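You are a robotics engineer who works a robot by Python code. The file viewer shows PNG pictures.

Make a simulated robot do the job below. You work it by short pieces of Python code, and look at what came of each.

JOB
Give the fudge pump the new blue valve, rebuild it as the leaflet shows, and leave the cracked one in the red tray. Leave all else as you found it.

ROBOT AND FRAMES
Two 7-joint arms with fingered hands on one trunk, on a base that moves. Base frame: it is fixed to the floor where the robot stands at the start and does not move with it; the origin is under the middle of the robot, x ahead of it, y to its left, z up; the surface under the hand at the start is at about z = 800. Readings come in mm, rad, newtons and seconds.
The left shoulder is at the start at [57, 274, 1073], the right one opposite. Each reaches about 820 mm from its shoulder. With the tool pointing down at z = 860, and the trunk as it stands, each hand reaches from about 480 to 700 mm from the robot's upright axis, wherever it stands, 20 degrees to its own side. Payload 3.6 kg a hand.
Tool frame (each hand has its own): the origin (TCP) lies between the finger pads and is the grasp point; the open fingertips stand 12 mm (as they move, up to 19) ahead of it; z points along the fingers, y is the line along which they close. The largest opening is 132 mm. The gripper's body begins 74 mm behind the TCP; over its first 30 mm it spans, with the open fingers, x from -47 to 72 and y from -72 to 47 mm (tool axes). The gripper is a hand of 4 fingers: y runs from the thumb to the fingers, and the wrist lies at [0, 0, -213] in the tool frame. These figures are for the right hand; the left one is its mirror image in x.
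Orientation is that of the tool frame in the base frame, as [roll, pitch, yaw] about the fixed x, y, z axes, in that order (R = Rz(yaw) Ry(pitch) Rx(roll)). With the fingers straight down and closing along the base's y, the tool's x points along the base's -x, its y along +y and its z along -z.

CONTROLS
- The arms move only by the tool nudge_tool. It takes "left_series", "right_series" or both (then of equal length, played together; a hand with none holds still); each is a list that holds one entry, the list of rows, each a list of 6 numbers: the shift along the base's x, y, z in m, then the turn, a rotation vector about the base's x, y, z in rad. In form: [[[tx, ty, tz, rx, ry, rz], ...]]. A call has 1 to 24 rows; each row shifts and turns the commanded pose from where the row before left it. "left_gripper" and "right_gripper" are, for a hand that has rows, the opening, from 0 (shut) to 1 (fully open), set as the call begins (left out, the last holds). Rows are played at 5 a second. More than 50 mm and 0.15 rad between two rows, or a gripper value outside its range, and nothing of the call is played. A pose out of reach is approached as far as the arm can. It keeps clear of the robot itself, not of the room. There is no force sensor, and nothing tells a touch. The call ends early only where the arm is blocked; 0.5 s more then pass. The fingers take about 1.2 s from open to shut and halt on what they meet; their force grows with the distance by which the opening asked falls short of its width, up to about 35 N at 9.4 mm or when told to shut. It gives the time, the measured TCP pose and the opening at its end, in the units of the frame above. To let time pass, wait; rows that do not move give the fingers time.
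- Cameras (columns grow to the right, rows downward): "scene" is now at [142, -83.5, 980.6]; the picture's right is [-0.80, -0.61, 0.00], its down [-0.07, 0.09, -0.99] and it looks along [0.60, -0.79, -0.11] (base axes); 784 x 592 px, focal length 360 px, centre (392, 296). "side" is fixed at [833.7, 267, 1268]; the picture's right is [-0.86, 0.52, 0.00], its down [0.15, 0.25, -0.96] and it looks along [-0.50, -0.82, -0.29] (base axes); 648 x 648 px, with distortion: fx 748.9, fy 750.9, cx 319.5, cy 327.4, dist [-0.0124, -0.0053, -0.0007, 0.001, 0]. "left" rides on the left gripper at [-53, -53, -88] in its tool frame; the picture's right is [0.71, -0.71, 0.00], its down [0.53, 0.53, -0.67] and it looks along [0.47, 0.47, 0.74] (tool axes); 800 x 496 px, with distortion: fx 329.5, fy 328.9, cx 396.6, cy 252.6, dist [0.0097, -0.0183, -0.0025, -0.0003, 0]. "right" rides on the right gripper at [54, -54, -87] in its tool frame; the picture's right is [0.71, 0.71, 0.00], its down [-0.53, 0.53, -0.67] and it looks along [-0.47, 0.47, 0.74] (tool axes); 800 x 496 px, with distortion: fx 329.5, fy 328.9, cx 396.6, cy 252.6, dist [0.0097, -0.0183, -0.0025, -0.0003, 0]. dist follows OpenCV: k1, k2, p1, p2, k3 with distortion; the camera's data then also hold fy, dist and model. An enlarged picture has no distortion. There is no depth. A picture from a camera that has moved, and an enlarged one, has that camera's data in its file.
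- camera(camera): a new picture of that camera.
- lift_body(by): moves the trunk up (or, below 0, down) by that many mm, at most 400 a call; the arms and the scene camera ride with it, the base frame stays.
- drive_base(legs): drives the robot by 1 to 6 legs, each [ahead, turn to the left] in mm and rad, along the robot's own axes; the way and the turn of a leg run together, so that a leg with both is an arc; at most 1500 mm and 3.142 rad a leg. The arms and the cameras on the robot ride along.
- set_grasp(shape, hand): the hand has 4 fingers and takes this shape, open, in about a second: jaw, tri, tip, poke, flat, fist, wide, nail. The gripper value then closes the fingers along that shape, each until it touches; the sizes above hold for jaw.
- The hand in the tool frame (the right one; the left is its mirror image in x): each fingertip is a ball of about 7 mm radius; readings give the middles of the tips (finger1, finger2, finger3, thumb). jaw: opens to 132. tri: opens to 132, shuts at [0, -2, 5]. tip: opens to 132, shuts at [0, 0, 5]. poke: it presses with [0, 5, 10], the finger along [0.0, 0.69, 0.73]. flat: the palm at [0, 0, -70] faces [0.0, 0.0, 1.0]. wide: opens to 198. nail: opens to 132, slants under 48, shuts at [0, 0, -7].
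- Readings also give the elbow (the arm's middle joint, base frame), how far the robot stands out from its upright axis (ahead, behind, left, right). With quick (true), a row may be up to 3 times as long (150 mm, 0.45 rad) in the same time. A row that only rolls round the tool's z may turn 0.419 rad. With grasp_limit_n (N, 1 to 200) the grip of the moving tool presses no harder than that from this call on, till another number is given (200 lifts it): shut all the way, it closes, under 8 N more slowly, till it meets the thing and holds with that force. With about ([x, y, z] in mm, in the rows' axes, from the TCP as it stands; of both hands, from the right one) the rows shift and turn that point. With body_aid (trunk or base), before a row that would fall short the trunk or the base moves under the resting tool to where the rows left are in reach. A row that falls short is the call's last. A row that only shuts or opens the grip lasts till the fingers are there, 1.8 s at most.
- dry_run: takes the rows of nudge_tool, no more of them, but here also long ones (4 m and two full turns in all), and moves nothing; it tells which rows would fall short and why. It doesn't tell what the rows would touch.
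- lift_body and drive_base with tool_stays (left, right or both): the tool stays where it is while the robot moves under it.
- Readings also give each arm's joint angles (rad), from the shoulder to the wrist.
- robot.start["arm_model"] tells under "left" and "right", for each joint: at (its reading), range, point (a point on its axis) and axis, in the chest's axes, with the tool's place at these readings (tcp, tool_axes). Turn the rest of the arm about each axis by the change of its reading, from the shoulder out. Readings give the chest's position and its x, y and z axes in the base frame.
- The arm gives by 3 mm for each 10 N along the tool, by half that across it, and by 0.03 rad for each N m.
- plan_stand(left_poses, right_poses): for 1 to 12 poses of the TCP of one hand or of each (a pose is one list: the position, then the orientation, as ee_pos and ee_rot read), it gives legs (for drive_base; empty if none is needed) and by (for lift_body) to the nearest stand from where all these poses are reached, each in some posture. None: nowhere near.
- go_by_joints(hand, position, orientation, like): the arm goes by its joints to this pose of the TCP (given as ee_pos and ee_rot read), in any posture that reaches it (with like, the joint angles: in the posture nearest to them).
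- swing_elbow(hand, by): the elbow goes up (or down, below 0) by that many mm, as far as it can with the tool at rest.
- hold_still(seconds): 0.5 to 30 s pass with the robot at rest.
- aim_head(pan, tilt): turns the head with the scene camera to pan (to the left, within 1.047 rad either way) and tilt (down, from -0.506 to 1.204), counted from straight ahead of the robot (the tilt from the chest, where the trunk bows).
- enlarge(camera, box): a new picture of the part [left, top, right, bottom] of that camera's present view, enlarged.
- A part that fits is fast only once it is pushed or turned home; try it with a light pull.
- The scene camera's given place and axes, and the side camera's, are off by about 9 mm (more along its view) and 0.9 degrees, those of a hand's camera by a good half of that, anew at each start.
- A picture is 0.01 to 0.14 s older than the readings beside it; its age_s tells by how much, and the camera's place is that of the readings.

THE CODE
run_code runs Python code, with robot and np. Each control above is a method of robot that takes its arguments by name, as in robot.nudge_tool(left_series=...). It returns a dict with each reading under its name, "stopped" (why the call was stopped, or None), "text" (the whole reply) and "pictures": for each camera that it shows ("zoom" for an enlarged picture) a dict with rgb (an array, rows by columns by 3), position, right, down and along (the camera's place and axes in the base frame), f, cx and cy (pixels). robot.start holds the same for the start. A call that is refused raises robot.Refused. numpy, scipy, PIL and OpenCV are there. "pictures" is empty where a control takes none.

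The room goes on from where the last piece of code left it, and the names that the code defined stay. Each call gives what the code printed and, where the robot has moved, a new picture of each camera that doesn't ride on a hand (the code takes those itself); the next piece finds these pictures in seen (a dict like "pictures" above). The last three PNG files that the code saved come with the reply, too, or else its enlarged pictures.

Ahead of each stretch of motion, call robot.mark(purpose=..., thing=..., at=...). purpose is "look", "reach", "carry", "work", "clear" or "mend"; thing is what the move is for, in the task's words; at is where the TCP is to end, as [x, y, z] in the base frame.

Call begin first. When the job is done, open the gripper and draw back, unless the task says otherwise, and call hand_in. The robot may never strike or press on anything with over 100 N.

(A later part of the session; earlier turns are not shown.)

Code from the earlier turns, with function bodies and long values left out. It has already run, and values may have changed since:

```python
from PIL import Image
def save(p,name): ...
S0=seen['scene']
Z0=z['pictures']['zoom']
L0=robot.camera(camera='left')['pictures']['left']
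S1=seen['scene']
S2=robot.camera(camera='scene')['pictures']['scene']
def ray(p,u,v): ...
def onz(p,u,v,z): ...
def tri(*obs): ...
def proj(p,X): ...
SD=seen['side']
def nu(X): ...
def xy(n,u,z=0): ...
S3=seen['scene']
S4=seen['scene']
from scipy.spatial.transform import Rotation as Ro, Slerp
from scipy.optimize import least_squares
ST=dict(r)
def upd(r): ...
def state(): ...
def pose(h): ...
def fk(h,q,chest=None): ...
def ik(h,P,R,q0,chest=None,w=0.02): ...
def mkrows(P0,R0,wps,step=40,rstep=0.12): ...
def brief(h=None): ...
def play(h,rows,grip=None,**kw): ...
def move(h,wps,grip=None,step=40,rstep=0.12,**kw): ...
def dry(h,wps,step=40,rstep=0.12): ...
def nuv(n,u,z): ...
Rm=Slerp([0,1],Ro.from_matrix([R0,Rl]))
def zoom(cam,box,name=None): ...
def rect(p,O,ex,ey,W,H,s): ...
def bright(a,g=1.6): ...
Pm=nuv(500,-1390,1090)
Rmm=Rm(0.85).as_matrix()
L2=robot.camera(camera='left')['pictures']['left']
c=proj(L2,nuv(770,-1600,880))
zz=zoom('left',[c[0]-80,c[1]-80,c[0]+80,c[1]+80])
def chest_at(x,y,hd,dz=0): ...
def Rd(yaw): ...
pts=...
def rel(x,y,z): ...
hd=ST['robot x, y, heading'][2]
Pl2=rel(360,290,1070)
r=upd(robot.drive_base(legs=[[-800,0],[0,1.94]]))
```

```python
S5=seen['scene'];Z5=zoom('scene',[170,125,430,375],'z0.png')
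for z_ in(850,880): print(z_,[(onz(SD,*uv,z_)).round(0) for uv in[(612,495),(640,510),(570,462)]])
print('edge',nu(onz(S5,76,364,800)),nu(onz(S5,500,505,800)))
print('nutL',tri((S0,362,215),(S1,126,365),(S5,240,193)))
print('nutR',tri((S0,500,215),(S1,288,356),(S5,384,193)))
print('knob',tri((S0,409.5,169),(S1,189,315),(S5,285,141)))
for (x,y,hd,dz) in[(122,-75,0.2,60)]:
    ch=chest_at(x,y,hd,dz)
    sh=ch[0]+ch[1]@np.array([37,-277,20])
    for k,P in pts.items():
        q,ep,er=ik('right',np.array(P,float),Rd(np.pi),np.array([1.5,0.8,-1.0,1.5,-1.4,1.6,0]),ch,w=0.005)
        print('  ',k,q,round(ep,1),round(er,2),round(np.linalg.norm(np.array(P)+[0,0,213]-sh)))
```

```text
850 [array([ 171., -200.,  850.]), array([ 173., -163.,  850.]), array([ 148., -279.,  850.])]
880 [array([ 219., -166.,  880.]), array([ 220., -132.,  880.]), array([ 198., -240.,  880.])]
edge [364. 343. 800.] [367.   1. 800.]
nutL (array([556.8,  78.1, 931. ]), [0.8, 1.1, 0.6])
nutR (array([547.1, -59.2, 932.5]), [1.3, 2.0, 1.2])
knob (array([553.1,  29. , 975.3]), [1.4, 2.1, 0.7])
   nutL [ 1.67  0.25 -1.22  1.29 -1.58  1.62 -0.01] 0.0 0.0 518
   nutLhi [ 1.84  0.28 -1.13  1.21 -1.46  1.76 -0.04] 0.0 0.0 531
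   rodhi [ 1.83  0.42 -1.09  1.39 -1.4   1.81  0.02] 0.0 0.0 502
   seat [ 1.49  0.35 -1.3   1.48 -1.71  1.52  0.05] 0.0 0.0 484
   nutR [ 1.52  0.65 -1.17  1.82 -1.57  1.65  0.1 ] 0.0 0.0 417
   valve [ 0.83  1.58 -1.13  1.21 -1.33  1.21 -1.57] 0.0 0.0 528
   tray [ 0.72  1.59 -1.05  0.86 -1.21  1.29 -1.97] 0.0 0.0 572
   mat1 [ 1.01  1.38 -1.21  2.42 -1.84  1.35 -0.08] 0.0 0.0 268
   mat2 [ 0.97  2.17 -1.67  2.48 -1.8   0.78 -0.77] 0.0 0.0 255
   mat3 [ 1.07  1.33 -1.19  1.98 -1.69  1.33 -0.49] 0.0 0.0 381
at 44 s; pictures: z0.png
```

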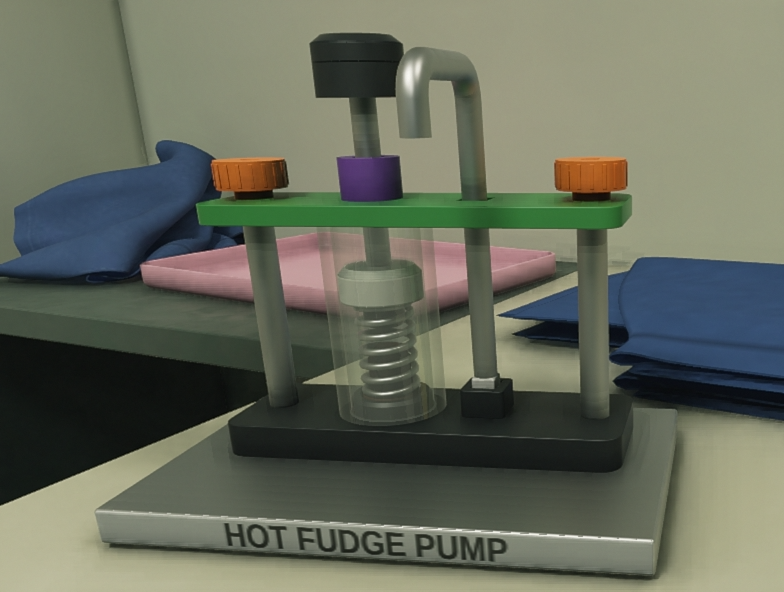

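```python
robot.mark(purpose="reach",thing="fudge pump",at=[430,280,1140])
r=upd(robot.lift_body(by=70))
r=upd(robot.drive_base(legs=[[84,0.15]]))
print(r['text'])
upd(robot.aim_head(pan=0.0,tilt=0.5));
```

```text
time: 46.7
left_ee_pos: [407.4, 273.1, 1138.3]
left_ee_rot: [-3.14, -0.005, -2.945]
left_opening: 131.5
left_shape: jaw
left_fingertips: [[-73.8, -0.5, 5.3], [0.6, 72.7, 4.6], [73.4, -0.2, 5.0], [0.5, -72.4, 5.2]]
left_joint angles: [1.536, 1.325, -0.742, 1.983, -1.084, 2.009, -0.405]
left_elbow: [241.8, 468.5, 1219.7]
right_ee_pos: [483.8, -389.5, 1082.3]
right_ee_rot: [-3.139, 0.0, -2.946]
right_opening: 132.0
right_shape: jaw
right_fingertips: [[72.2, 0.2, 4.6], [0.5, 72.6, 5.2], [-72.1, -0.3, 4.2], [0.1, -73.2, 5.0]]
right_joint angles: [1.014, 1.676, -0.4, 2.203, -1.089, 1.871, 2.501]
right_elbow: [343.9, -621.0, 1196.3]
trunk travel left (down, up): [-395.0, 281.0]
robot x, y, heading: [116.3, -81.8, 0.191]
stands out: [438.0, 260.0, 588.0, 643.0]
chest position: [121.4, -80.8, 1117.6]
chest axes: [[0.9807, 0.1914, -0.0406], [-0.1916, 0.9815, -0.0001], [0.0398, 0.0079, 0.9992]]
head pan, tilt: [0.002, 0.351]
at 48 s; pictures: scene, side
```

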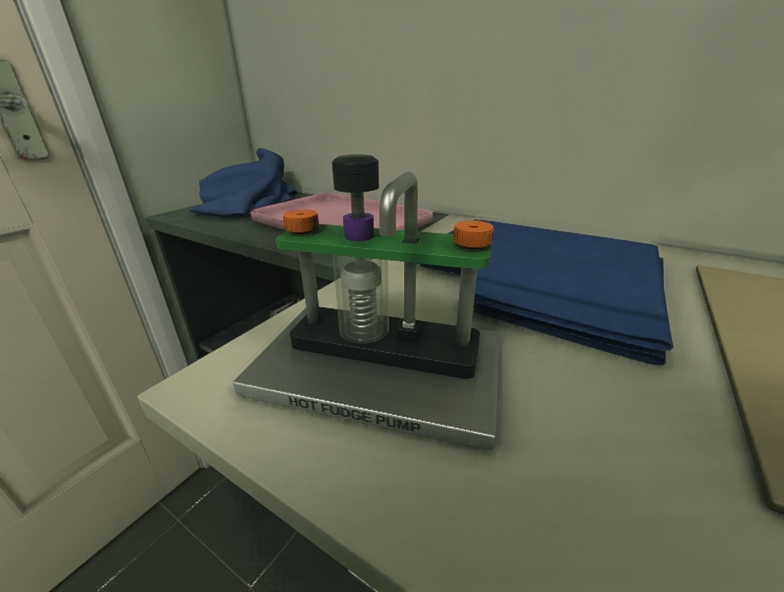

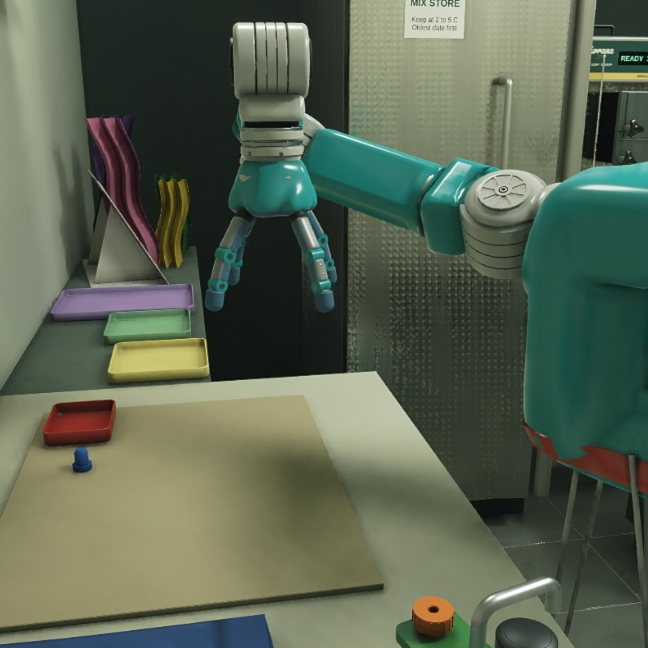

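```python
S6=seen['scene'];Z6=zoom('scene',[262,140,510,385],'z0.png')
print({k:(v if k!='rgb' else v.shape) for k,v in Z6.items()})
ZS=zoom('side',[390,560,580,648],'z1.png');print({k:(v if k!='rgb' else v.shape) for k,v in ZS.items()})
R6=robot.camera(camera='right')['pictures']['right'];save(R6,'r.png');print(proj(R6,[550,25,930]))
```

```text
{'position': array([ 288.6,  -48.5, 1012.3]), 'right': array([ 0.19, -0.98,  0.  ]), 'down': array([-0.47, -0.09, -0.88]), 'along': array([ 0.86,  0.17, -0.48]), 'f': 868.8, 'cx': 406.5, 'cy': 376.9, 'age_s': 0.019, 'rgb': (592, 784, 3)}
{'position': array([ 833.7,  267. , 1268. ]), 'right': array([-0.86,  0.52,  0.  ]), 'down': array([ 0.15,  0.25, -0.96]), 'along': array([-0.5 , -0.82, -0.29]), 'f': 2543.1, 'cx': -239.7, 'cy': -476.2, 'age_s': 0.028, 'rgb': (648, 648, 3)}
[518.39 378.06]
at 48 s; pictures: z0.png, z1.png, r.png
```

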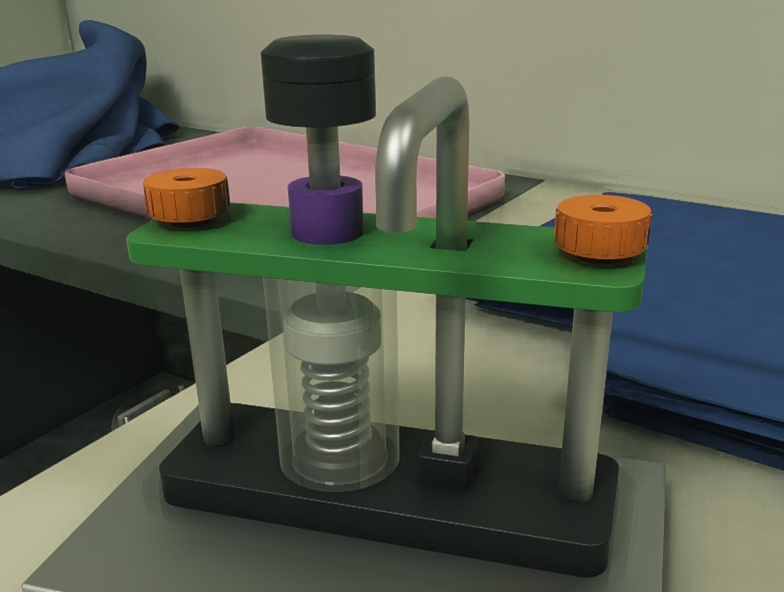

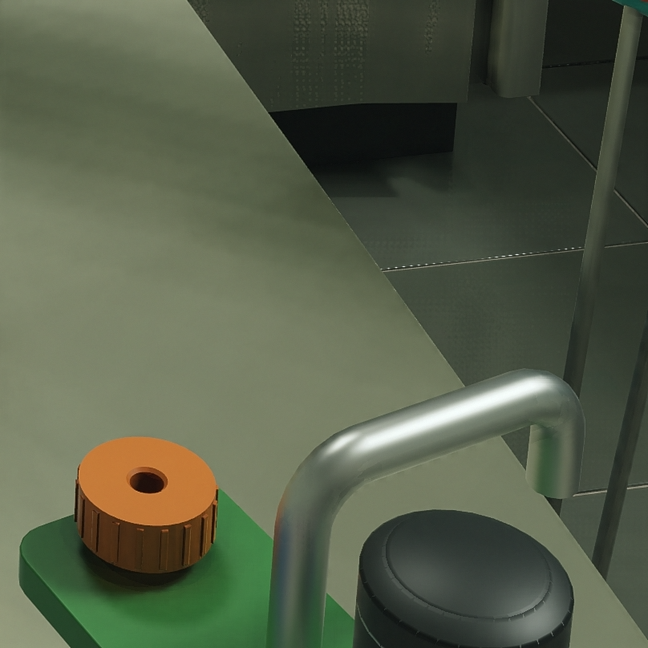

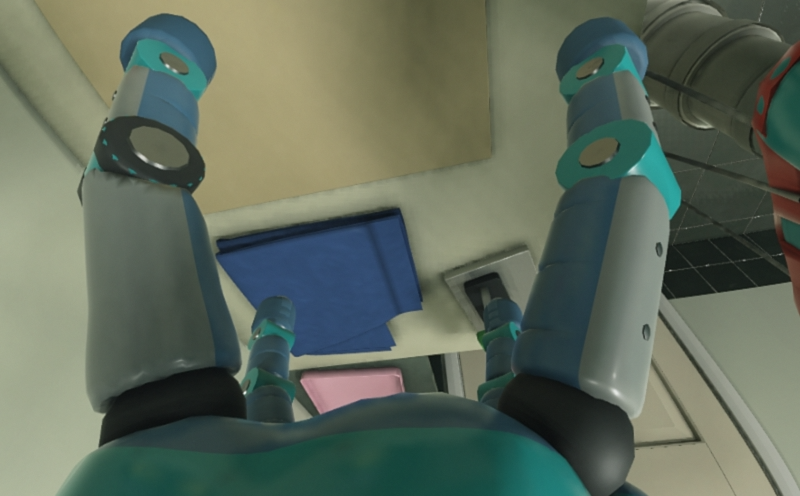

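```python
obs={'nutL':[(Z0,223,158.5),(Z5,249,159.5),(Z6,185,179)],
'nutR':[(Z0,565,159.5),(Z5,591,159),(Z6,604,208.5),(ZS,147,480)],
'knob':[(Z0,342,43),(Z5,357,37),(Z6,319,43),(ZS,467,566)],
'nozzle':[(Z0,443,139),(Z5,415,135),(Z6,396.5,226),(ZS,550,483)],
'collartop':[(Z0,342,157),(Z5,369,158),(Z6,325.5,184)],
'sqhole':[(Z0,445,195),(Z5,475,197.5),(Z6,452.5,244)],
'cylbot':[(Z0,341,398),(Z5,392,403),(Z6,340,459)],
'postRbot':[(Z0,548,406),(Z5,594.5,412),(Z6,576,491)],
'postLbot':[(Z0,230,391),(Z5,283,401),(Z6,218,438)],
'plateFL':[(Z0,92,490),(Z5,96,511),(Z6,23,587)],
}
for k,o in obs.items(): print(k,tri(*o),tri(*o[:3]))
for k,P in pts.items(): pass
```

```text
nutL (array([555.8,  79. , 931.6]), [0.6, 0.6, 0.4]) (array([555.8,  79. , 931.6]), [0.6, 0.6, 0.4])
nutR (array([543.7, -59.1, 934.5]), [1.7, 1.8, 1.7, 4.9]) (array([545.7, -58. , 933. ]), [0.6, 0.5, 0.3])
knob (array([548.7,  27.6, 977.2]), [2.3, 1.8, 1.2, 4.5]) (array([553.4,  29.9, 976.2]), [1.0, 0.6, 0.4])
nozzle (array([485.2,  -8.7, 945. ]), [1.8, 1.3, 1.3, 4.2]) (array([486.9,  -7.3, 943.9]), [0.5, 0.3, 0.3])
collartop (array([554.1,  29.7, 932.8]), [0.6, 0.7, 0.4]) (array([554.1,  29.7, 932.8]), [0.6, 0.7, 0.4])
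sqhole (array([547.1, -12.7, 918.4]), [0.9, 0.6, 0.4]) (array([547.1, -12.7, 918.4]), [0.9, 0.6, 0.4])
cylbot (array([547.9,  27.8, 831.4]), [0.5, 0.7, 0.5]) (array([547.9,  27.8, 831.4]), [0.5, 0.7, 0.5])
postRbot (array([543. , -59.1, 831.9]), [0.4, 0.5, 0.1]) (array([543. , -59.1, 831.9]), [0.4, 0.5, 0.1])
postLbot (array([554.6,  78.2, 829.9]), [0.4, 0.4, 0.2]) (array([554.6,  78.2, 829.9]), [0.4, 0.4, 0.2])
plateFL (array([478.9, 117.7, 814.7]), [1.0, 0.7, 0.4]) (array([478.9, 117.7, 814.7]), [1.0, 0.7, 0.4])
at 48 s; pictures: none, as the robot has not moved
```

```python
state()
PSI=0.534
robot.mark(purpose="reach",thing="knob",at=[551.5,29,965])
move('right',[([535,-90,1055],Rd(PSI)),([551.5,29,1015],Rd(PSI))],grip=0.42,step=38)
print(ST['right_fingertips'],ST['chest position'])
CAL=[]
def snap(h='right',sb=None,hb=None):
    r=upd(robot.camera(camera='scene'));s=r['pictures']['scene']
    hp=robot.camera(camera=h)['pictures'][h]
    return s,hp
def zat(cam,X,half,name=None,p=None):
    if p is None:p=robot.camera(camera=cam)['pictures'][cam]
    c=proj(p,X);H,W=p['rgb'].shape[:2];hw=half*W/H
    l=min(max(0,c[0]-hw),W-2*hw);t=min(max(0,c[1]-half),H-2*half)
    return zoom(cam,[l,t,l+2*hw,t+2*half],name)
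def tips(h='right'):
    P,R=pose(h);return np.array([P+R@np.array(t) for t in ST[h+'_fingertips']])
s,hp=snap();save(hp,'r.png')
Za=zat('scene',[551,20,990],90,'z0.png')
print([proj(Za,t) for t in tips()],[proj(hp,t) for t in tips()],proj(hp,[551.5,29,977]))
```

```text
right pos [552.5, 29.7, 1016.7] rot [3.141, 0.0, -2.61] open 55.2 q [1.796, 0.361, -1.244, 1.306, -1.393, 1.651, 2.555]
[[33.7, 0.0, 5.2], [0.2, 33.3, 4.9], [-34.0, 0.4, 5.7], [0.2, -33.7, 5.0]] [121.0, -81.4, 1119.1]
[array([391.21, 183.6 ]), array([180.63, 180.59]), array([308.53, 182.84]), array([500.92, 180.26])] [array([472.93, 181.23]), array([454.63, 285.22]), array([338.01, 285.44]), array([319.13, 181.29])] [397.85 187.92]
at 51 s; pictures: scene, side, r.png, z0.png
```

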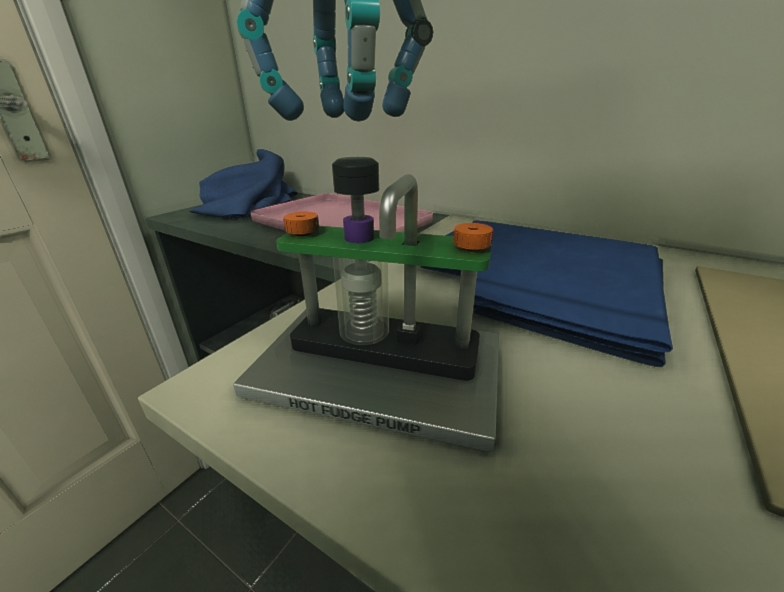

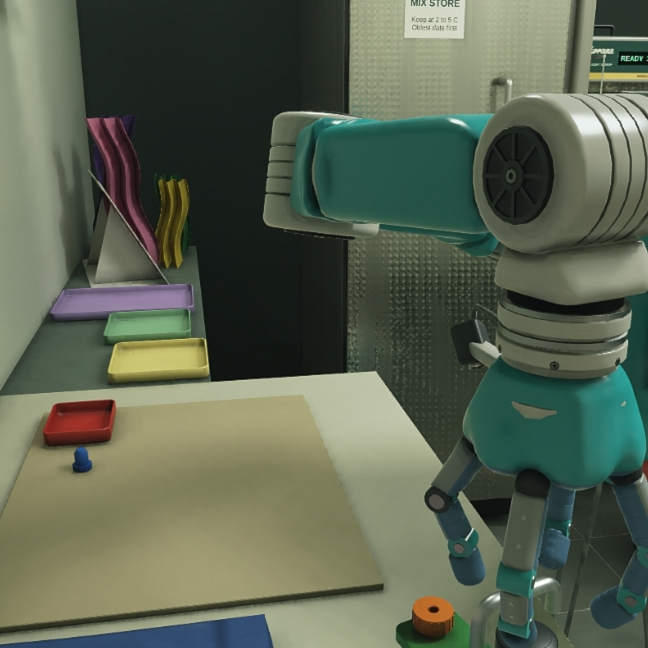

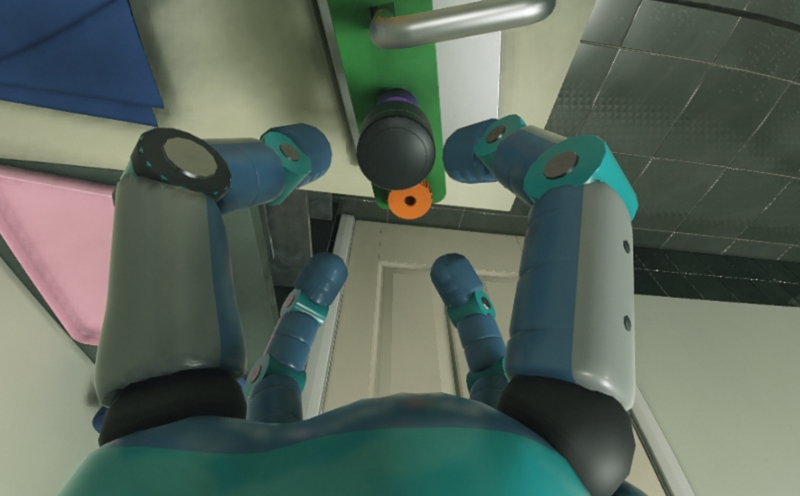

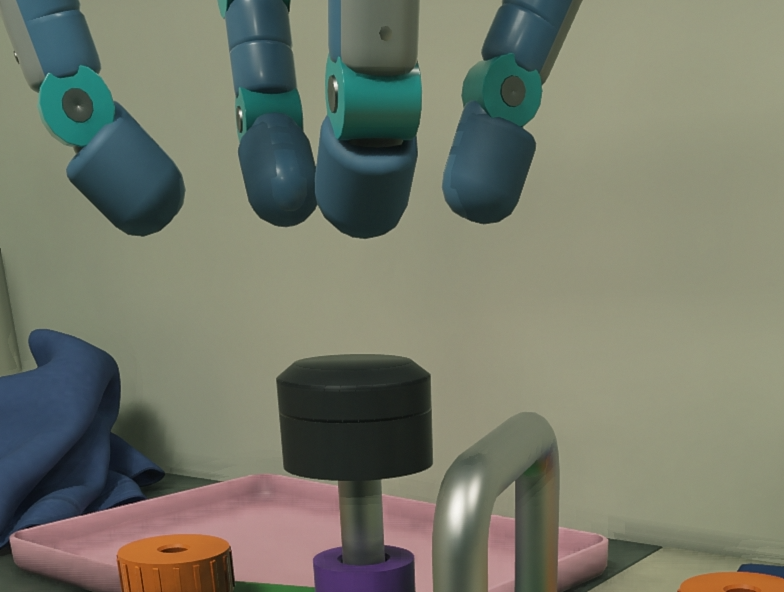

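```python
Ha=zoom('right',[260,110,520,310],'z0.png');print(Ha['f'],Ha['cx'],Ha['cy'])
Sa=zoom('side',[400,500,648,648],'z1.png');print(Sa['f'],Sa['cx'],Sa['cy'])
Hb=zoom('right',[330,0,590,160],'z2.png')
Ta=tips();Pa=pose('right');Hfa=hp
print([proj(Ha,t) for t in Ta],[proj(Sa,t) for t in Ta])
```

```text
822.7 416.2 355.1
1945.8 -209.3 -212.1
[array([606.48, 177.08]), array([561.12, 436.8 ]), array([269.93, 437.34]), array([223.18, 177.3 ])] [array([387.82, 396.53]), array([520.2 , 527.18]), array([314.35, 579.12]), array([196.53, 432.18])]
at 51 s; pictures: z0.png, z1.png, z2.png
```

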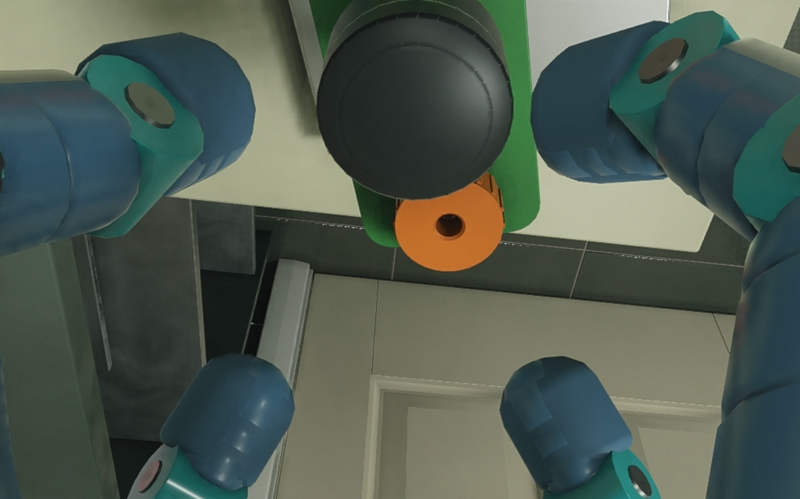

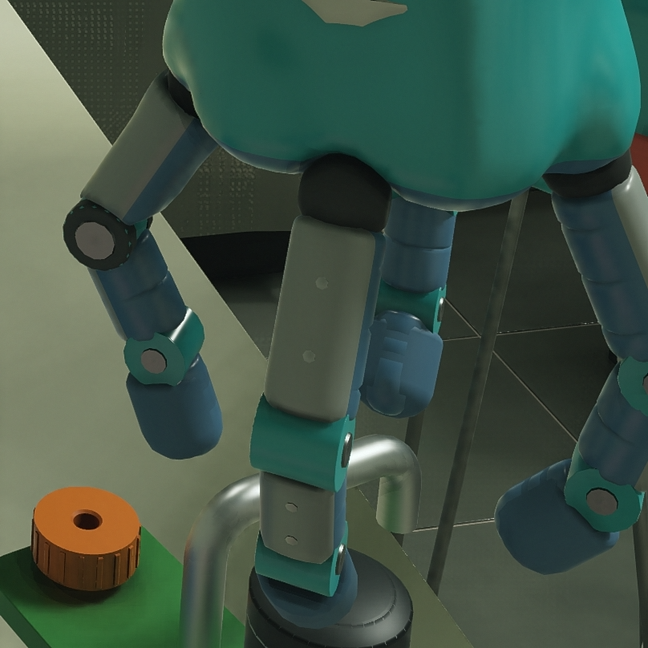

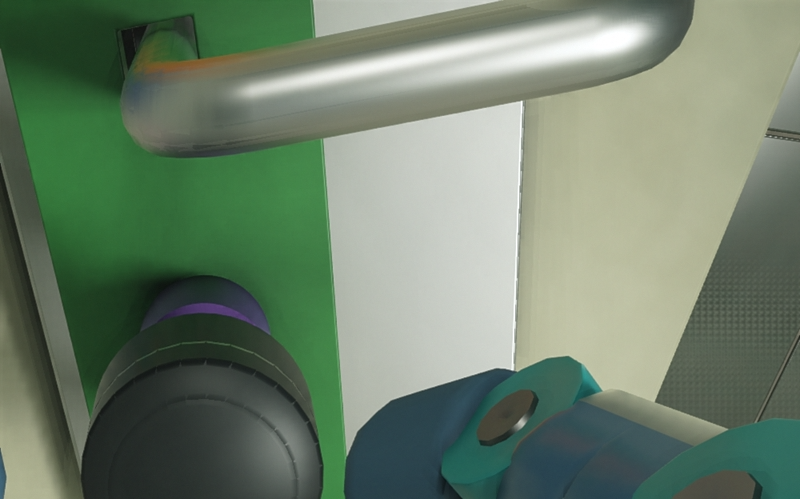

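```python
CAMOF={}
def tag(p,c): p['cam']=c;return p
for p_ in(Z0,Z5,Z6,Za,S0,S1,S2,S3,S4,S5,S6):tag(p_,'scene')
for p_ in(ZS,Sa,SD):tag(p_,'side')
for p_ in(Ha,Hb):tag(p_,'right')
ERR={c:np.zeros(6) for c in('scene','side','right','left')}
def corr(p,e=None):
    e=ERR[p['cam']] if e is None else e
    B=np.c_[p['right'],p['down'],p['along']];u_,_,vt=np.linalg.svd(B);B=u_@vt
    B2=B@Ro.from_rotvec(e[3:]).as_matrix()
    q=dict(p);q['position']=p['position']+B@e[:3];q['right'],q['down'],q['along']=B2.T
    return q
obs={'nutL':[(Z0,223,158.5),(Z5,249,159.5),(Z6,185,179),(Za,173.5,549.5),(Ha,450.5,226)],
'nutR':[(Z0,565,159.5),(Z5,591,159),(Z6,604,208.5),(ZS,147,480),(Sa,87.5,520)],
'knob':[(Z0,342,43),(Z5,357,37),(Z6,319,43),(ZS,467,566),(Za,353,362),(Ha,416,113)],
'nozzle':[(Z0,443,139),(Z5,415,135),(Z6,396.5,226),(ZS,550,483),(Sa,399,521)],
'collartop':[(Z0,342,157),(Z5,369,158),(Z6,325.5,184),(Za,364,558)],
'sqhole':[(Z0,445,195),(Z5,475,197.5),(Z6,452.5,244),(Hb,161,55)],
'cylbot':[(Z0,341,398),(Z5,392,403),(Z6,340,459)],
'postRbot':[(Z0,548,406),(Z5,594.5,412),(Z6,576,491)],
'postLbot':[(Z0,230,391),(Z5,283,401),(Z6,218,438)],
'plateFL':[(Z0,92,490),(Z5,96,511),(Z6,23,587)],
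'matFL':[(S2,240,453),(SD,383,585),(S1,500,497),(S5,618,377)],
'matFR':[(S2,566,368),(SD,304,395),(S3,181,380)],
'valvetop':[(S2,369,331),(SD,81,448),(S1,616,381)],
}
# fingertip observations: (pic, pose, tip in tool frame, u, v)
ft=np.array(ST['right_fingertips'])
TOBS=[(Ha,Pa,ft[i],*uv) for i,uv in enumerate([(594,113),(547,403),(249,401),(193,107)])]+\
 [(Za,Pa,ft[i],*uv) for i,uv in enumerate([(366,196),(142,195),(283,192),(482,187)])]+\
 [(Sa,Pa,ft[i],*uv) for i,uv in enumerate([(399,386),(536,532),(312,588),(183,423)])]
KNOWN={}
VERT=[('nutL','postLbot'),('nutR','postRbot'),('collartop','cylbot'),('knob','cylbot')]
def bundle(show=True):
    names=list(obs);cams=['scene','side','right','left']
    x0=np.r_[np.concatenate([ERR[c] for c in cams]),0,0,np.concatenate([tri(*obs[k])[0] for k in names])]
    def f(x,rep=False):
        E={c:x[6*i:6*i+6] for i,c in enumerate(cams)};dr,dz=x[24:26];X={k:x[26+3*i:29+3*i] for i,k in enumerate(names)}
        res=[];cache={}
        def cp(p):
            if id(p) not in cache:cache[id(p)]=corr(p,E[p['cam']])
            return cache[id(p)]
        for k in names:
            for p,u,v in obs[k]:
                q=cp(p);d=np.linalg.norm(X[k]-q['position']);e=(proj(q,X[k])-[u,v])*d/q['f'];sg=np.hypot(0.5,d/q['f'])+(0.7 if p.get('moved') else 0)
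                res+=list(e/sg)
                if rep and np.linalg.norm(e)>1.3:print('  big',k,p['cam'],e)
        for p,(P,R),t,u,v in TOBS:
            t=t+np.r_[dr*t[:2]/np.linalg.norm(t[:2]),dz];Y=P+R@t
            q=cp(p);d=np.linalg.norm(Y-q['position']);e=(proj(q,Y)-[u,v])*d/q['f'];res+=list(e/0.9)
            if rep and np.linalg.norm(e)>1.3:print('  tip',p['cam'],e)
        for a,b in VERT:res+=list((X[a]-X[b])[:2]/0.8)
        res.append((X['nutL'][2]-X['nutR'][2])/0.4);res.append((X['postLbot'][2]-X['postRbot'][2])/0.5)
        for k,(Y,sg) in KNOWN.items():res+=list((X[k]-Y)/np.array(sg))
        for c in cams:
            s_=1 if c in('scene','side') else .6
            res+=list(E[c]/(s_*np.array([5,5,8,.01,.01,.01])))
        res+=[dr/1.5,dz/1.5]
        return np.array(res)
    s=least_squares(f,x0,loss='soft_l1');f(s.x,show)
    for i,c in enumerate(cams):ERR[c]=s.x[6*i:6*i+6]
    X={k:s.x[26+3*i:29+3*i] for i,k in enumerate(names)}
    if show:
        for c in cams:print(c,ERR[c][:3],np.degrees(ERR[c][3:]))
        print('dr,dz',s.x[24:26])
        for k in X:print(k,X[k].round(1))
    return X
for p_ in(Z0,Z5,S0,S1,S2,S3,S4,S5):p_['moved']=True
X=bundle()
```

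```text
big cylbot scene [0.64 1.78]
  tip side [-1.7   0.28]
scene [ 4.79  2.6  -4.5 ] [0.3  0.07 0.55]
side [1.64 1.05 9.05] [-0.38  0.03 -0.05]
right [2.57 6.61 0.33] [-0.06  0.01 -0.07]
left [ 0. -0. -0.] [-0.  0. -0.]
dr,dz [2.18 0.35]
nutL [552.1  72.7 933.6]
nutR [540.8 -64.5 933.7]
knob [547.8  22.5 977.7]
nozzle [483.8 -13.3 944.4]
collartop [547.9  22.8 934.9]
sqhole [543.6 -19.1 919.2]
cylbot [547.7  22.8 830.7]
postRbot [540.9 -64.6 831.5]
postLbot [552.   72.8 831.5]
plateFL [476.9 113.3 815.7]
matFL [ 448.1 -245.   804.7]
matFR [ 269.9 -708.9  805.7]
valvetop [ 639.5 -639.2  835.6]
at 51 s; pictures: none, as the robot has not moved
```

```python
def hold(h,grip,n=1,**kw):
    r=upd(robot.nudge_tool(**{h+'_series':[[[0.]*6]*n],h+'_gripper':float(grip)},**kw))
    if r['stopped']:print(r['text'])
    ft=np.array(ST[h+'_fingertips']);brief(h);print(' tips',ft.tolist(),'centre',centre(h))
    return r
def centre(h='right'):
    P,R=pose(h);ft=np.array(ST[h+'_fingertips'])
    return (P+R@np.array([(ft[0,0]+ft[2,0])/2,(ft[1,1]+ft[3,1])/2,0])).round(1)
def cam(c):
    r=upd(robot.camera(camera=c));return tag(r['pictures'][c],c)
def zat(c,X,half,name=None):
    p=cam(c);cc=proj(corr(p),X);H,W=p['rgb'].shape[:2];hw=half*W/H
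    l=min(max(0,cc[0]-hw),W-2*hw);t=min(max(0,cc[1]-half),H-2*half)
    return corr(tag(zoom(c,[l,t,l+2*hw,t+2*half],name),c))
PSI=0.46
ROD=np.array([547.8,22.6])
def at(xy_,z): return np.array([xy_[0],xy_[1],z],float)
move('right',[(at(ROD,998),Rd(PSI),12),(at(ROD,966),Rd(PSI),12)],grip=0.36)
hold('right',0,grasp_limit_n=30)
Zb=zat('scene',at(ROD,940),100,'z0.png');Hc=zat('right',at(ROD,960),130,'z1.png')
```

```text
right pos [547.6, 23.2, 966.7] rot [3.139, 0.0, -2.68] open 47.4 q [1.714, 0.377, -1.299, 1.401, -1.449, 1.569, 2.67]
right pos [547.7, 23.2, 966.4] rot [3.139, 0.0, -2.68] open 26.7 q [1.714, 0.377, -1.299, 1.401, -1.449, 1.569, 2.67]
 tips [[18.9, -0.2, 5.2], [0.1, 19.7, 4.6], [-19.9, 0.2, 4.9], [-0.2, -19.2, 4.6]] centre [548.   23.6 966.4]
at 54 s; pictures: scene, side, z0.png, z1.png
```

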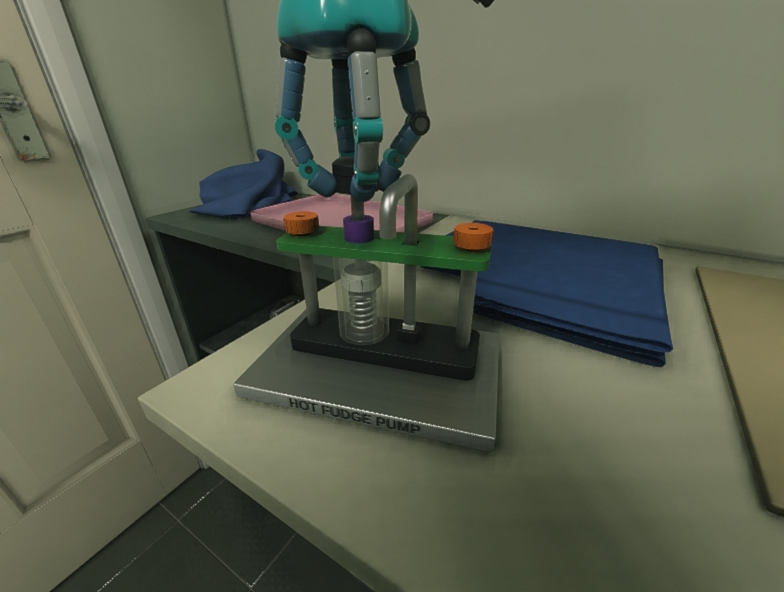

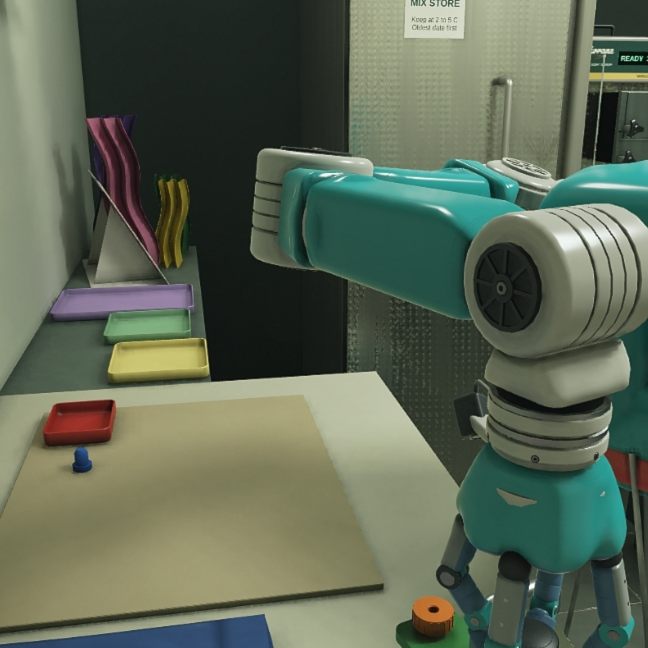

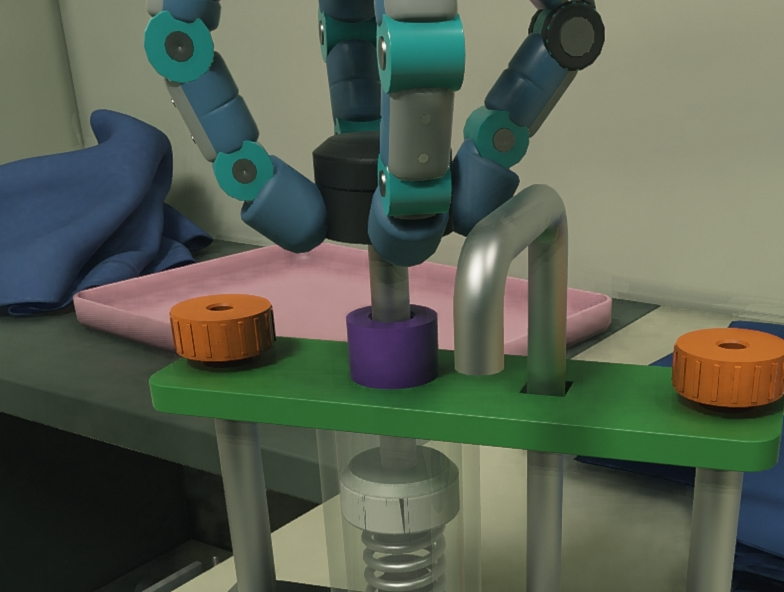

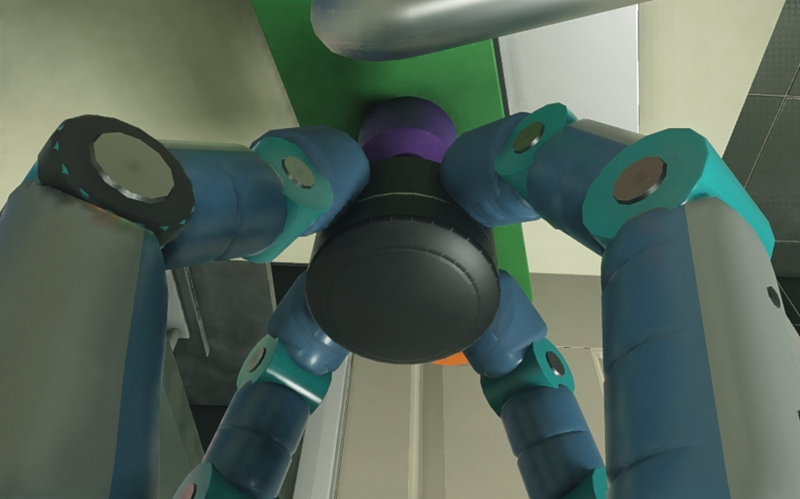

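```python
REC={'knob':pose('right')}
robot.mark(purpose="work",thing="knob",at=[547.7,23.2,1015])
P,R=pose('right')
move('right',[(P+[0,0,48],R,6)])
print(ST['right_fingertips'])
Zb=zat('scene',at(ROD,940),130,'z0.png')
```

```text
right pos [546.3, 23.8, 1014.8] rot [3.139, 0.0, -2.68] open 27.0 q [1.789, 0.389, -1.25, 1.36, -1.386, 1.641, 2.649]
[[18.9, -0.2, 5.2], [0.1, 19.7, 4.6], [-19.9, 0.2, 4.9], [0.5, -18.0, 4.7]]
at 56 s; pictures: scene, side, z0.png
```

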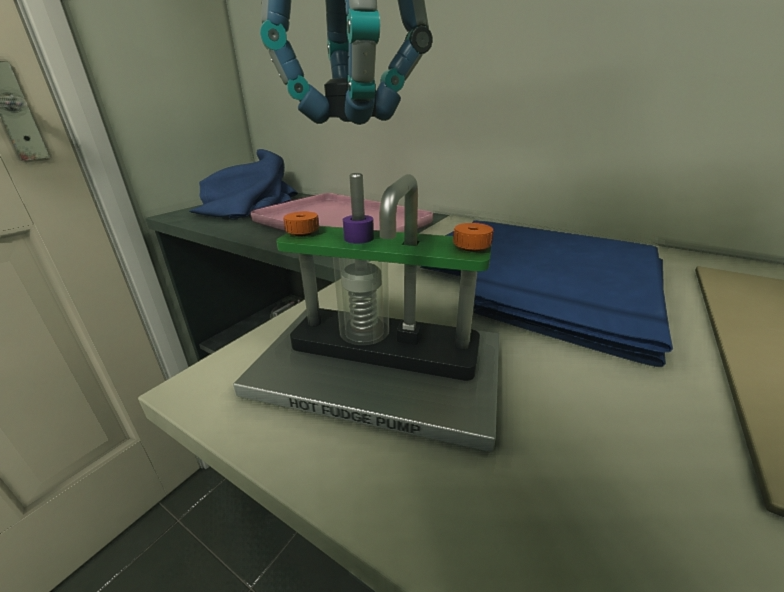

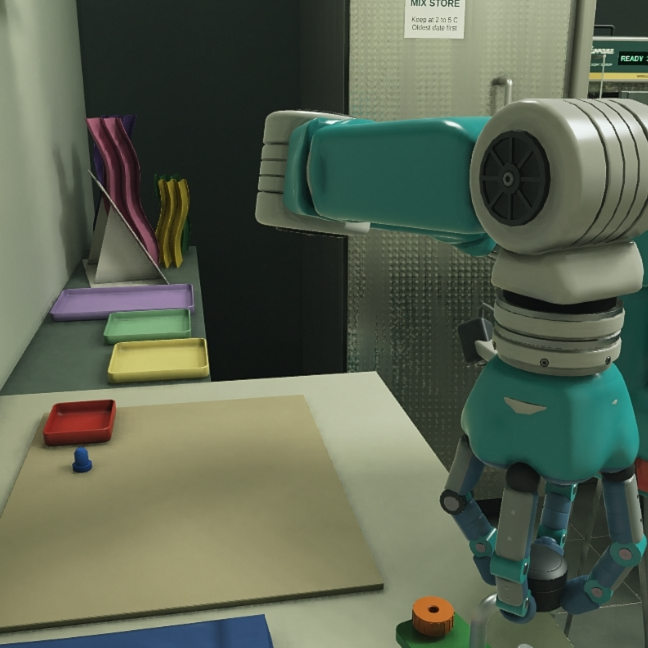

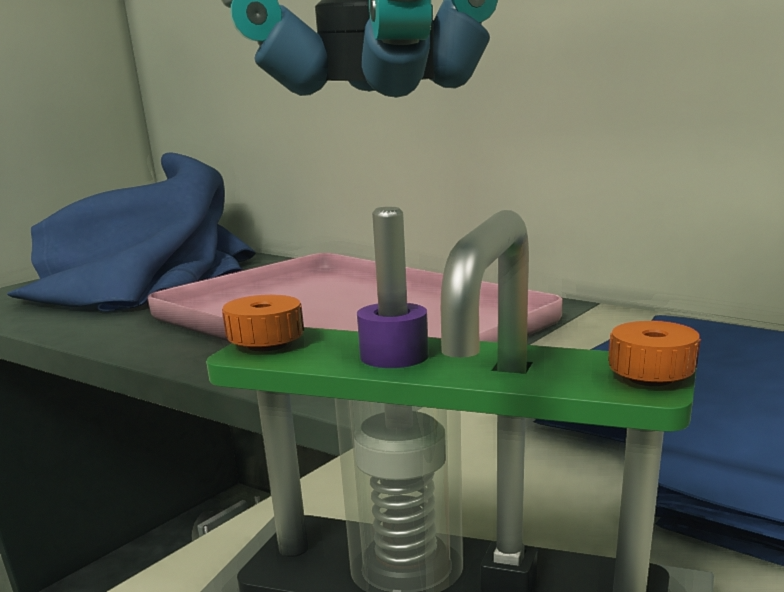

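```python
MA=np.array([0.934,-0.358]);MB=np.array([-0.358,-0.934]);M0=np.array([448.1,-245.])
def mat(a,b): return M0+a*MA+b*MB
SPOT={'knob':mat(310,45),'collar':mat(245,45),'nutR':mat(180,45),'nutL':mat(115,45)}
print(SPOT)
ZRod=Zb
print('rod top',onz(Zb,388,211,967), tri((Zb,388,211),({**Zb,'position':at(ROD,1200),'along':np.array([0,0,-1.]),'right':np.array([1.,0,0]),'down':np.array([0,-1.,0])},Zb['cx'],Zb['cy'])))
K=SPOT['knob']
robot.mark(purpose="carry",thing="knob",at=list(at(K,819)))
move('right',[([580,-110,1005],Rd(PSI)),(at(K+[-25,50],900),Rd(PSI)),(at(K,845),Rd(PSI),30),(at(K,822),Rd(PSI),10)])
Sk=zat('side',at(K,820),50,'z0.png');Hk=zat('right',at(K,815),130,'z1.png')
```

```text
{'knob': array([ 721.53, -398.01]), 'collar': array([ 660.82, -374.74]), 'nutR': array([ 600.11, -351.47]), 'nutL': array([ 539.4, -328.2])}
rod top [551.68  24.05 967.  ] (array([547.8,  22.7, 967.7]), [0.2, 0.2])
right pos [721.9, -400.1, 822.3] rot [-3.138, 0.0, -2.679] open 27.0 q [1.183, 1.119, -1.299, 1.26, -1.555, 1.323, 1.681]
at 60 s; pictures: scene, side, z0.png, z1.png
```

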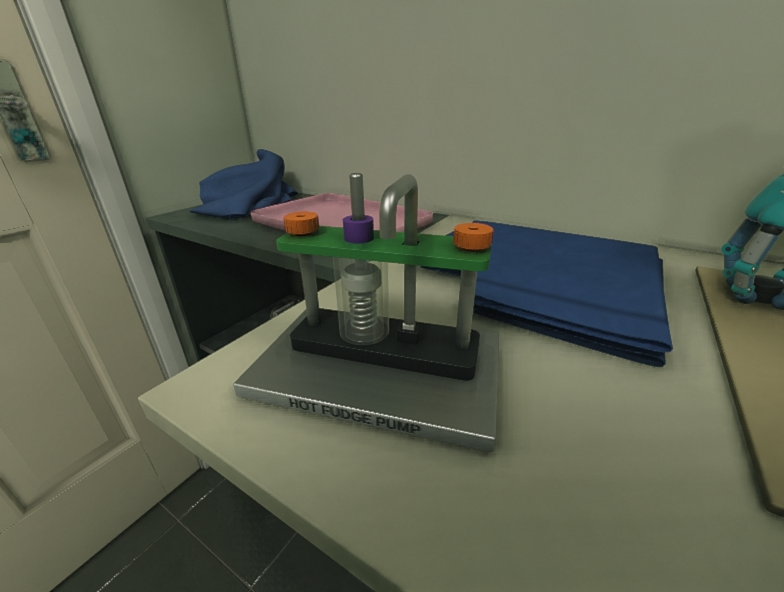

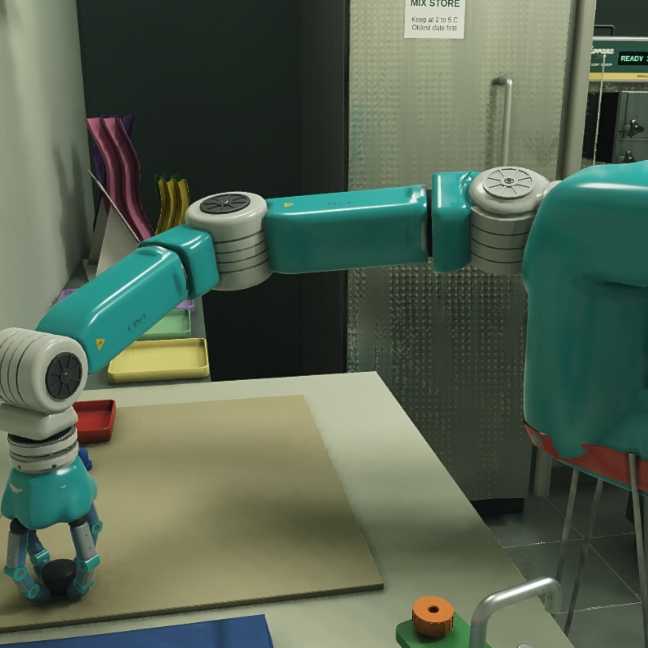

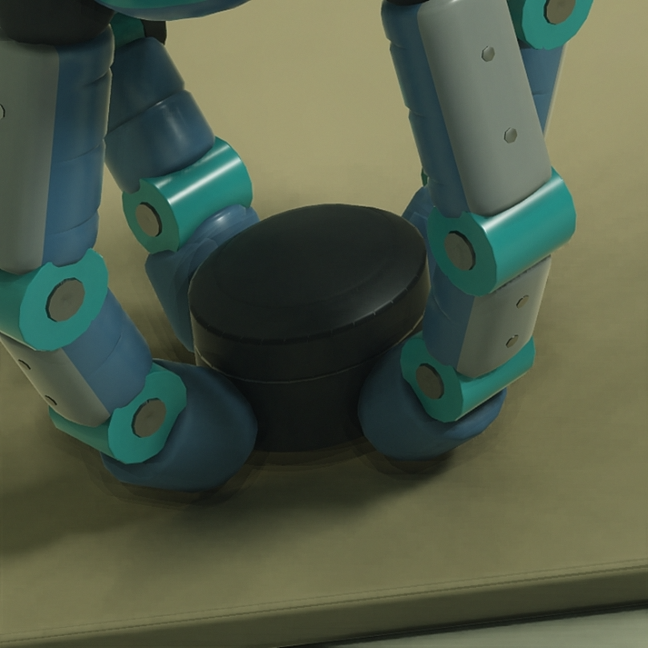

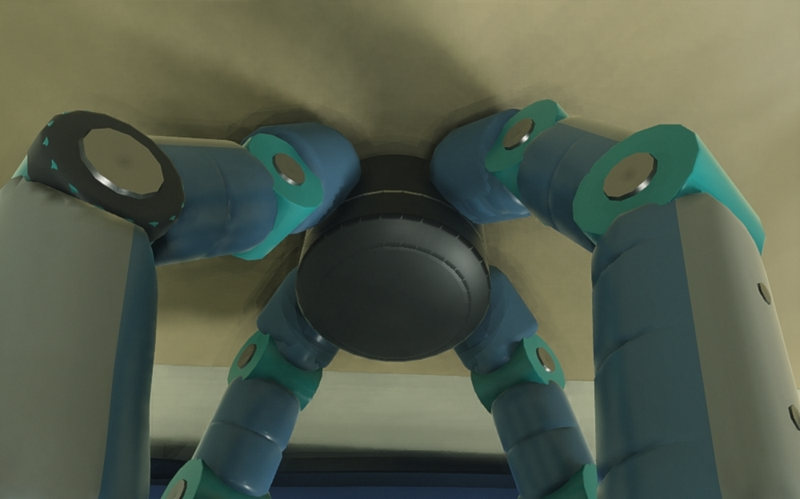

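```python
P,R=pose('right')
move('right',[(P+[0,0,-5],R,3)])
print(ST['right_fingertips'])
Sk=zat('side',at(K,820),50,'z0.png')
```

```text
right pos [722.2, -399.4, 819.7] rot [-3.138, 0.005, -2.68] open 27.6 q [1.18, 1.114, -1.299, 1.253, -1.557, 1.316, 1.679]
[[18.5, 0.3, 3.7], [0.3, 20.9, 3.7], [-20.4, -0.2, 3.5], [-0.3, -18.5, 3.9]]
at 61 s; pictures: scene, side, z0.png
```

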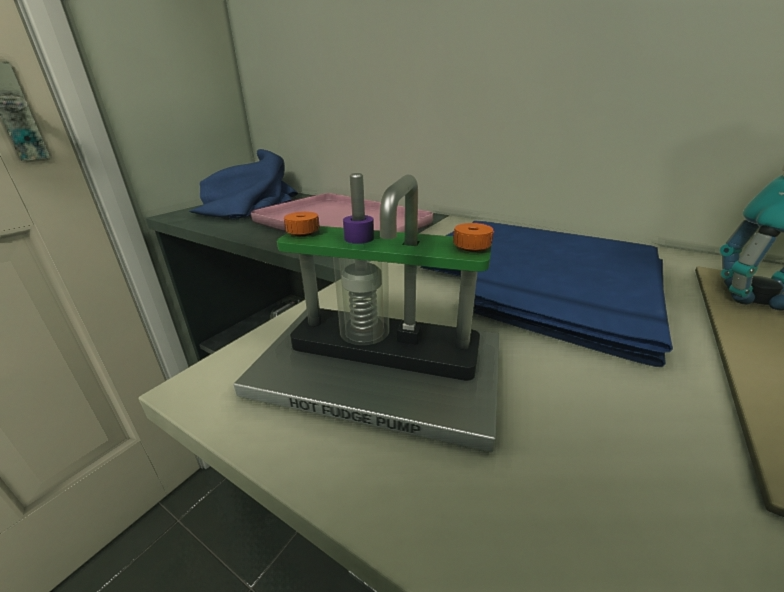

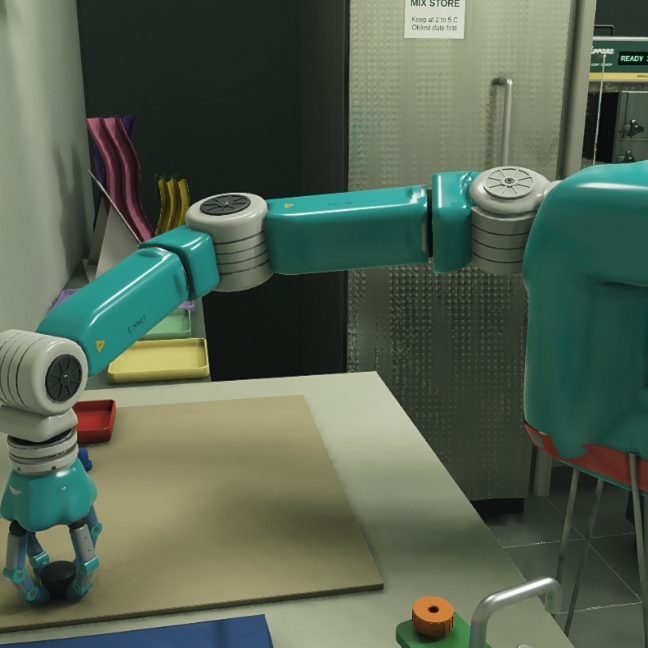

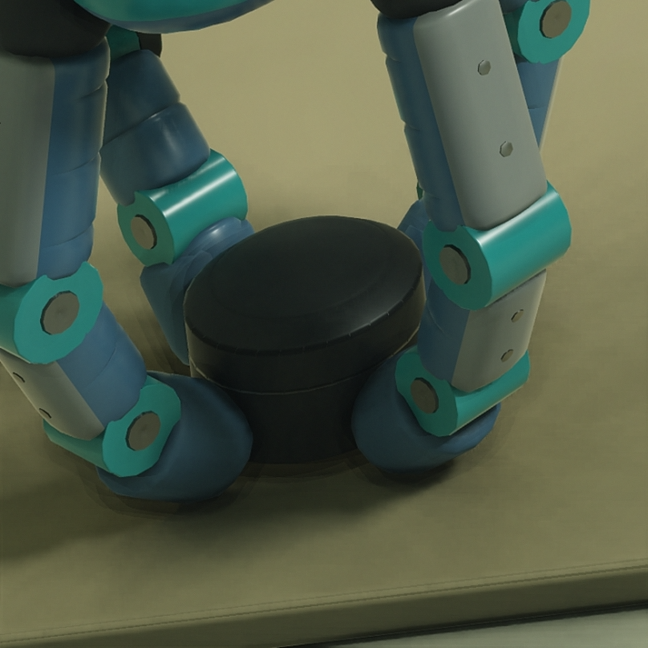

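```python
ZM=821.3
robot.mark(purpose="clear",thing="knob",at=[690,-330,930])
upd(robot.nudge_tool(right_series=[[[0,0,0.004,0,0,0]]],right_gripper=0.36));brief('right')
PUT={'knob':pose('right')}
def both(wl,wr,gl=None,gr=None,step=40,**kw):
    rl=mkrows(*pose('left'),wl,step);rr=mkrows(*pose('right'),wr,step);n=max(len(rl),len(rr))
    rl+=[[0.]*6]*(n-len(rl));rr+=[[0.]*6]*(n-len(rr))
    for i in range(0,n,24):
        a=dict(left_series=[rl[i:i+24]],right_series=[rr[i:i+24]])
        if i==0 and gl is not None:a['left_gripper']=gl
        if i==0 and gr is not None:a['right_gripper']=gr
        r=upd(robot.nudge_tool(**a,**kw))
        if r['stopped']:print(r['text']);break
    brief()
SPV=np.array([544.3,-19.2]);NOZ=np.array([483.8,-13.3]);SPM=(SPV+NOZ)/2;PY=-0.088
robot.mark(purpose="reach",thing="spout",at=list(at(SPM,973)))
P,R=pose('right')
both([(at(SPM+[-15,60],1050),Rd(PY)),(at(SPM,1012),Rd(PY),25)],[(P+[0,0,40],R,15),([690,-330,930],R)],gl=0.7)
print(ST['left_fingertips'])
hl=cam('left');save(hl,'l.png')
La=tag(zoom('left',[220,40,580,320],'z0.png'),'left');Zc=zat('scene',at(SPM,975),110,'z1.png')
Pb=pose('left');ftb=np.array(ST['left_fingertips'])
print([proj(La,t) for t in tips('left')],[proj(Zc,t) for t in tips('left')])
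for k in X:print(k,proj(La,X[k]))
```

```text
right pos [722.1, -400.5, 821.2] rot [-3.139, 0.0, -2.68] open 32.3 q [1.182, 1.115, -1.297, 1.253, -1.555, 1.321, 1.677]
left pos [513.5, -16.6, 1011.5] rot [3.137, -0.002, 3.054] open 93.4 q [1.758, 0.442, -1.211, 1.571, -1.393, 1.653, -0.349]
right pos [690.6, -329.4, 930.6] rot [-3.138, 0.0, -2.68] open 47.9 q [1.37, 1.162, -1.241, 1.511, -1.497, 1.531, 1.937]
[[-52.6, -0.5, 4.6], [0.5, 53.3, 4.8], [52.6, -0.3, 5.5], [-0.3, -52.9, 5.4]]
[array([167.88, 165.35]), array([245.54, 469.5 ]), array([551.12, 464.58]), array([633.74, 162.96])] [array([446.8 , 136.69]), array([166.83, 142.19]), array([318.73, 156.48]), array([649.19, 147.59])]
nutL [144.35 311.57]
nutR [441.41 -33.21]
knob [190.44 298.97]
nozzle [465.36 273.8 ]
collartop [226.33 217.9 ]
sqhole [323.63  98.11]
cylbot [278.04 104.91]
postRbot [425.22 -77.24]
postLbot [212.8  184.77]
plateFL [301.37 303.98]
matFL [1047.93 -413.14]
matFR [ 25721.17 -16308.64]
valvetop [-976.27 2776.88]
at 65 s; pictures: scene, side, l.png, z0.png, z1.png
```

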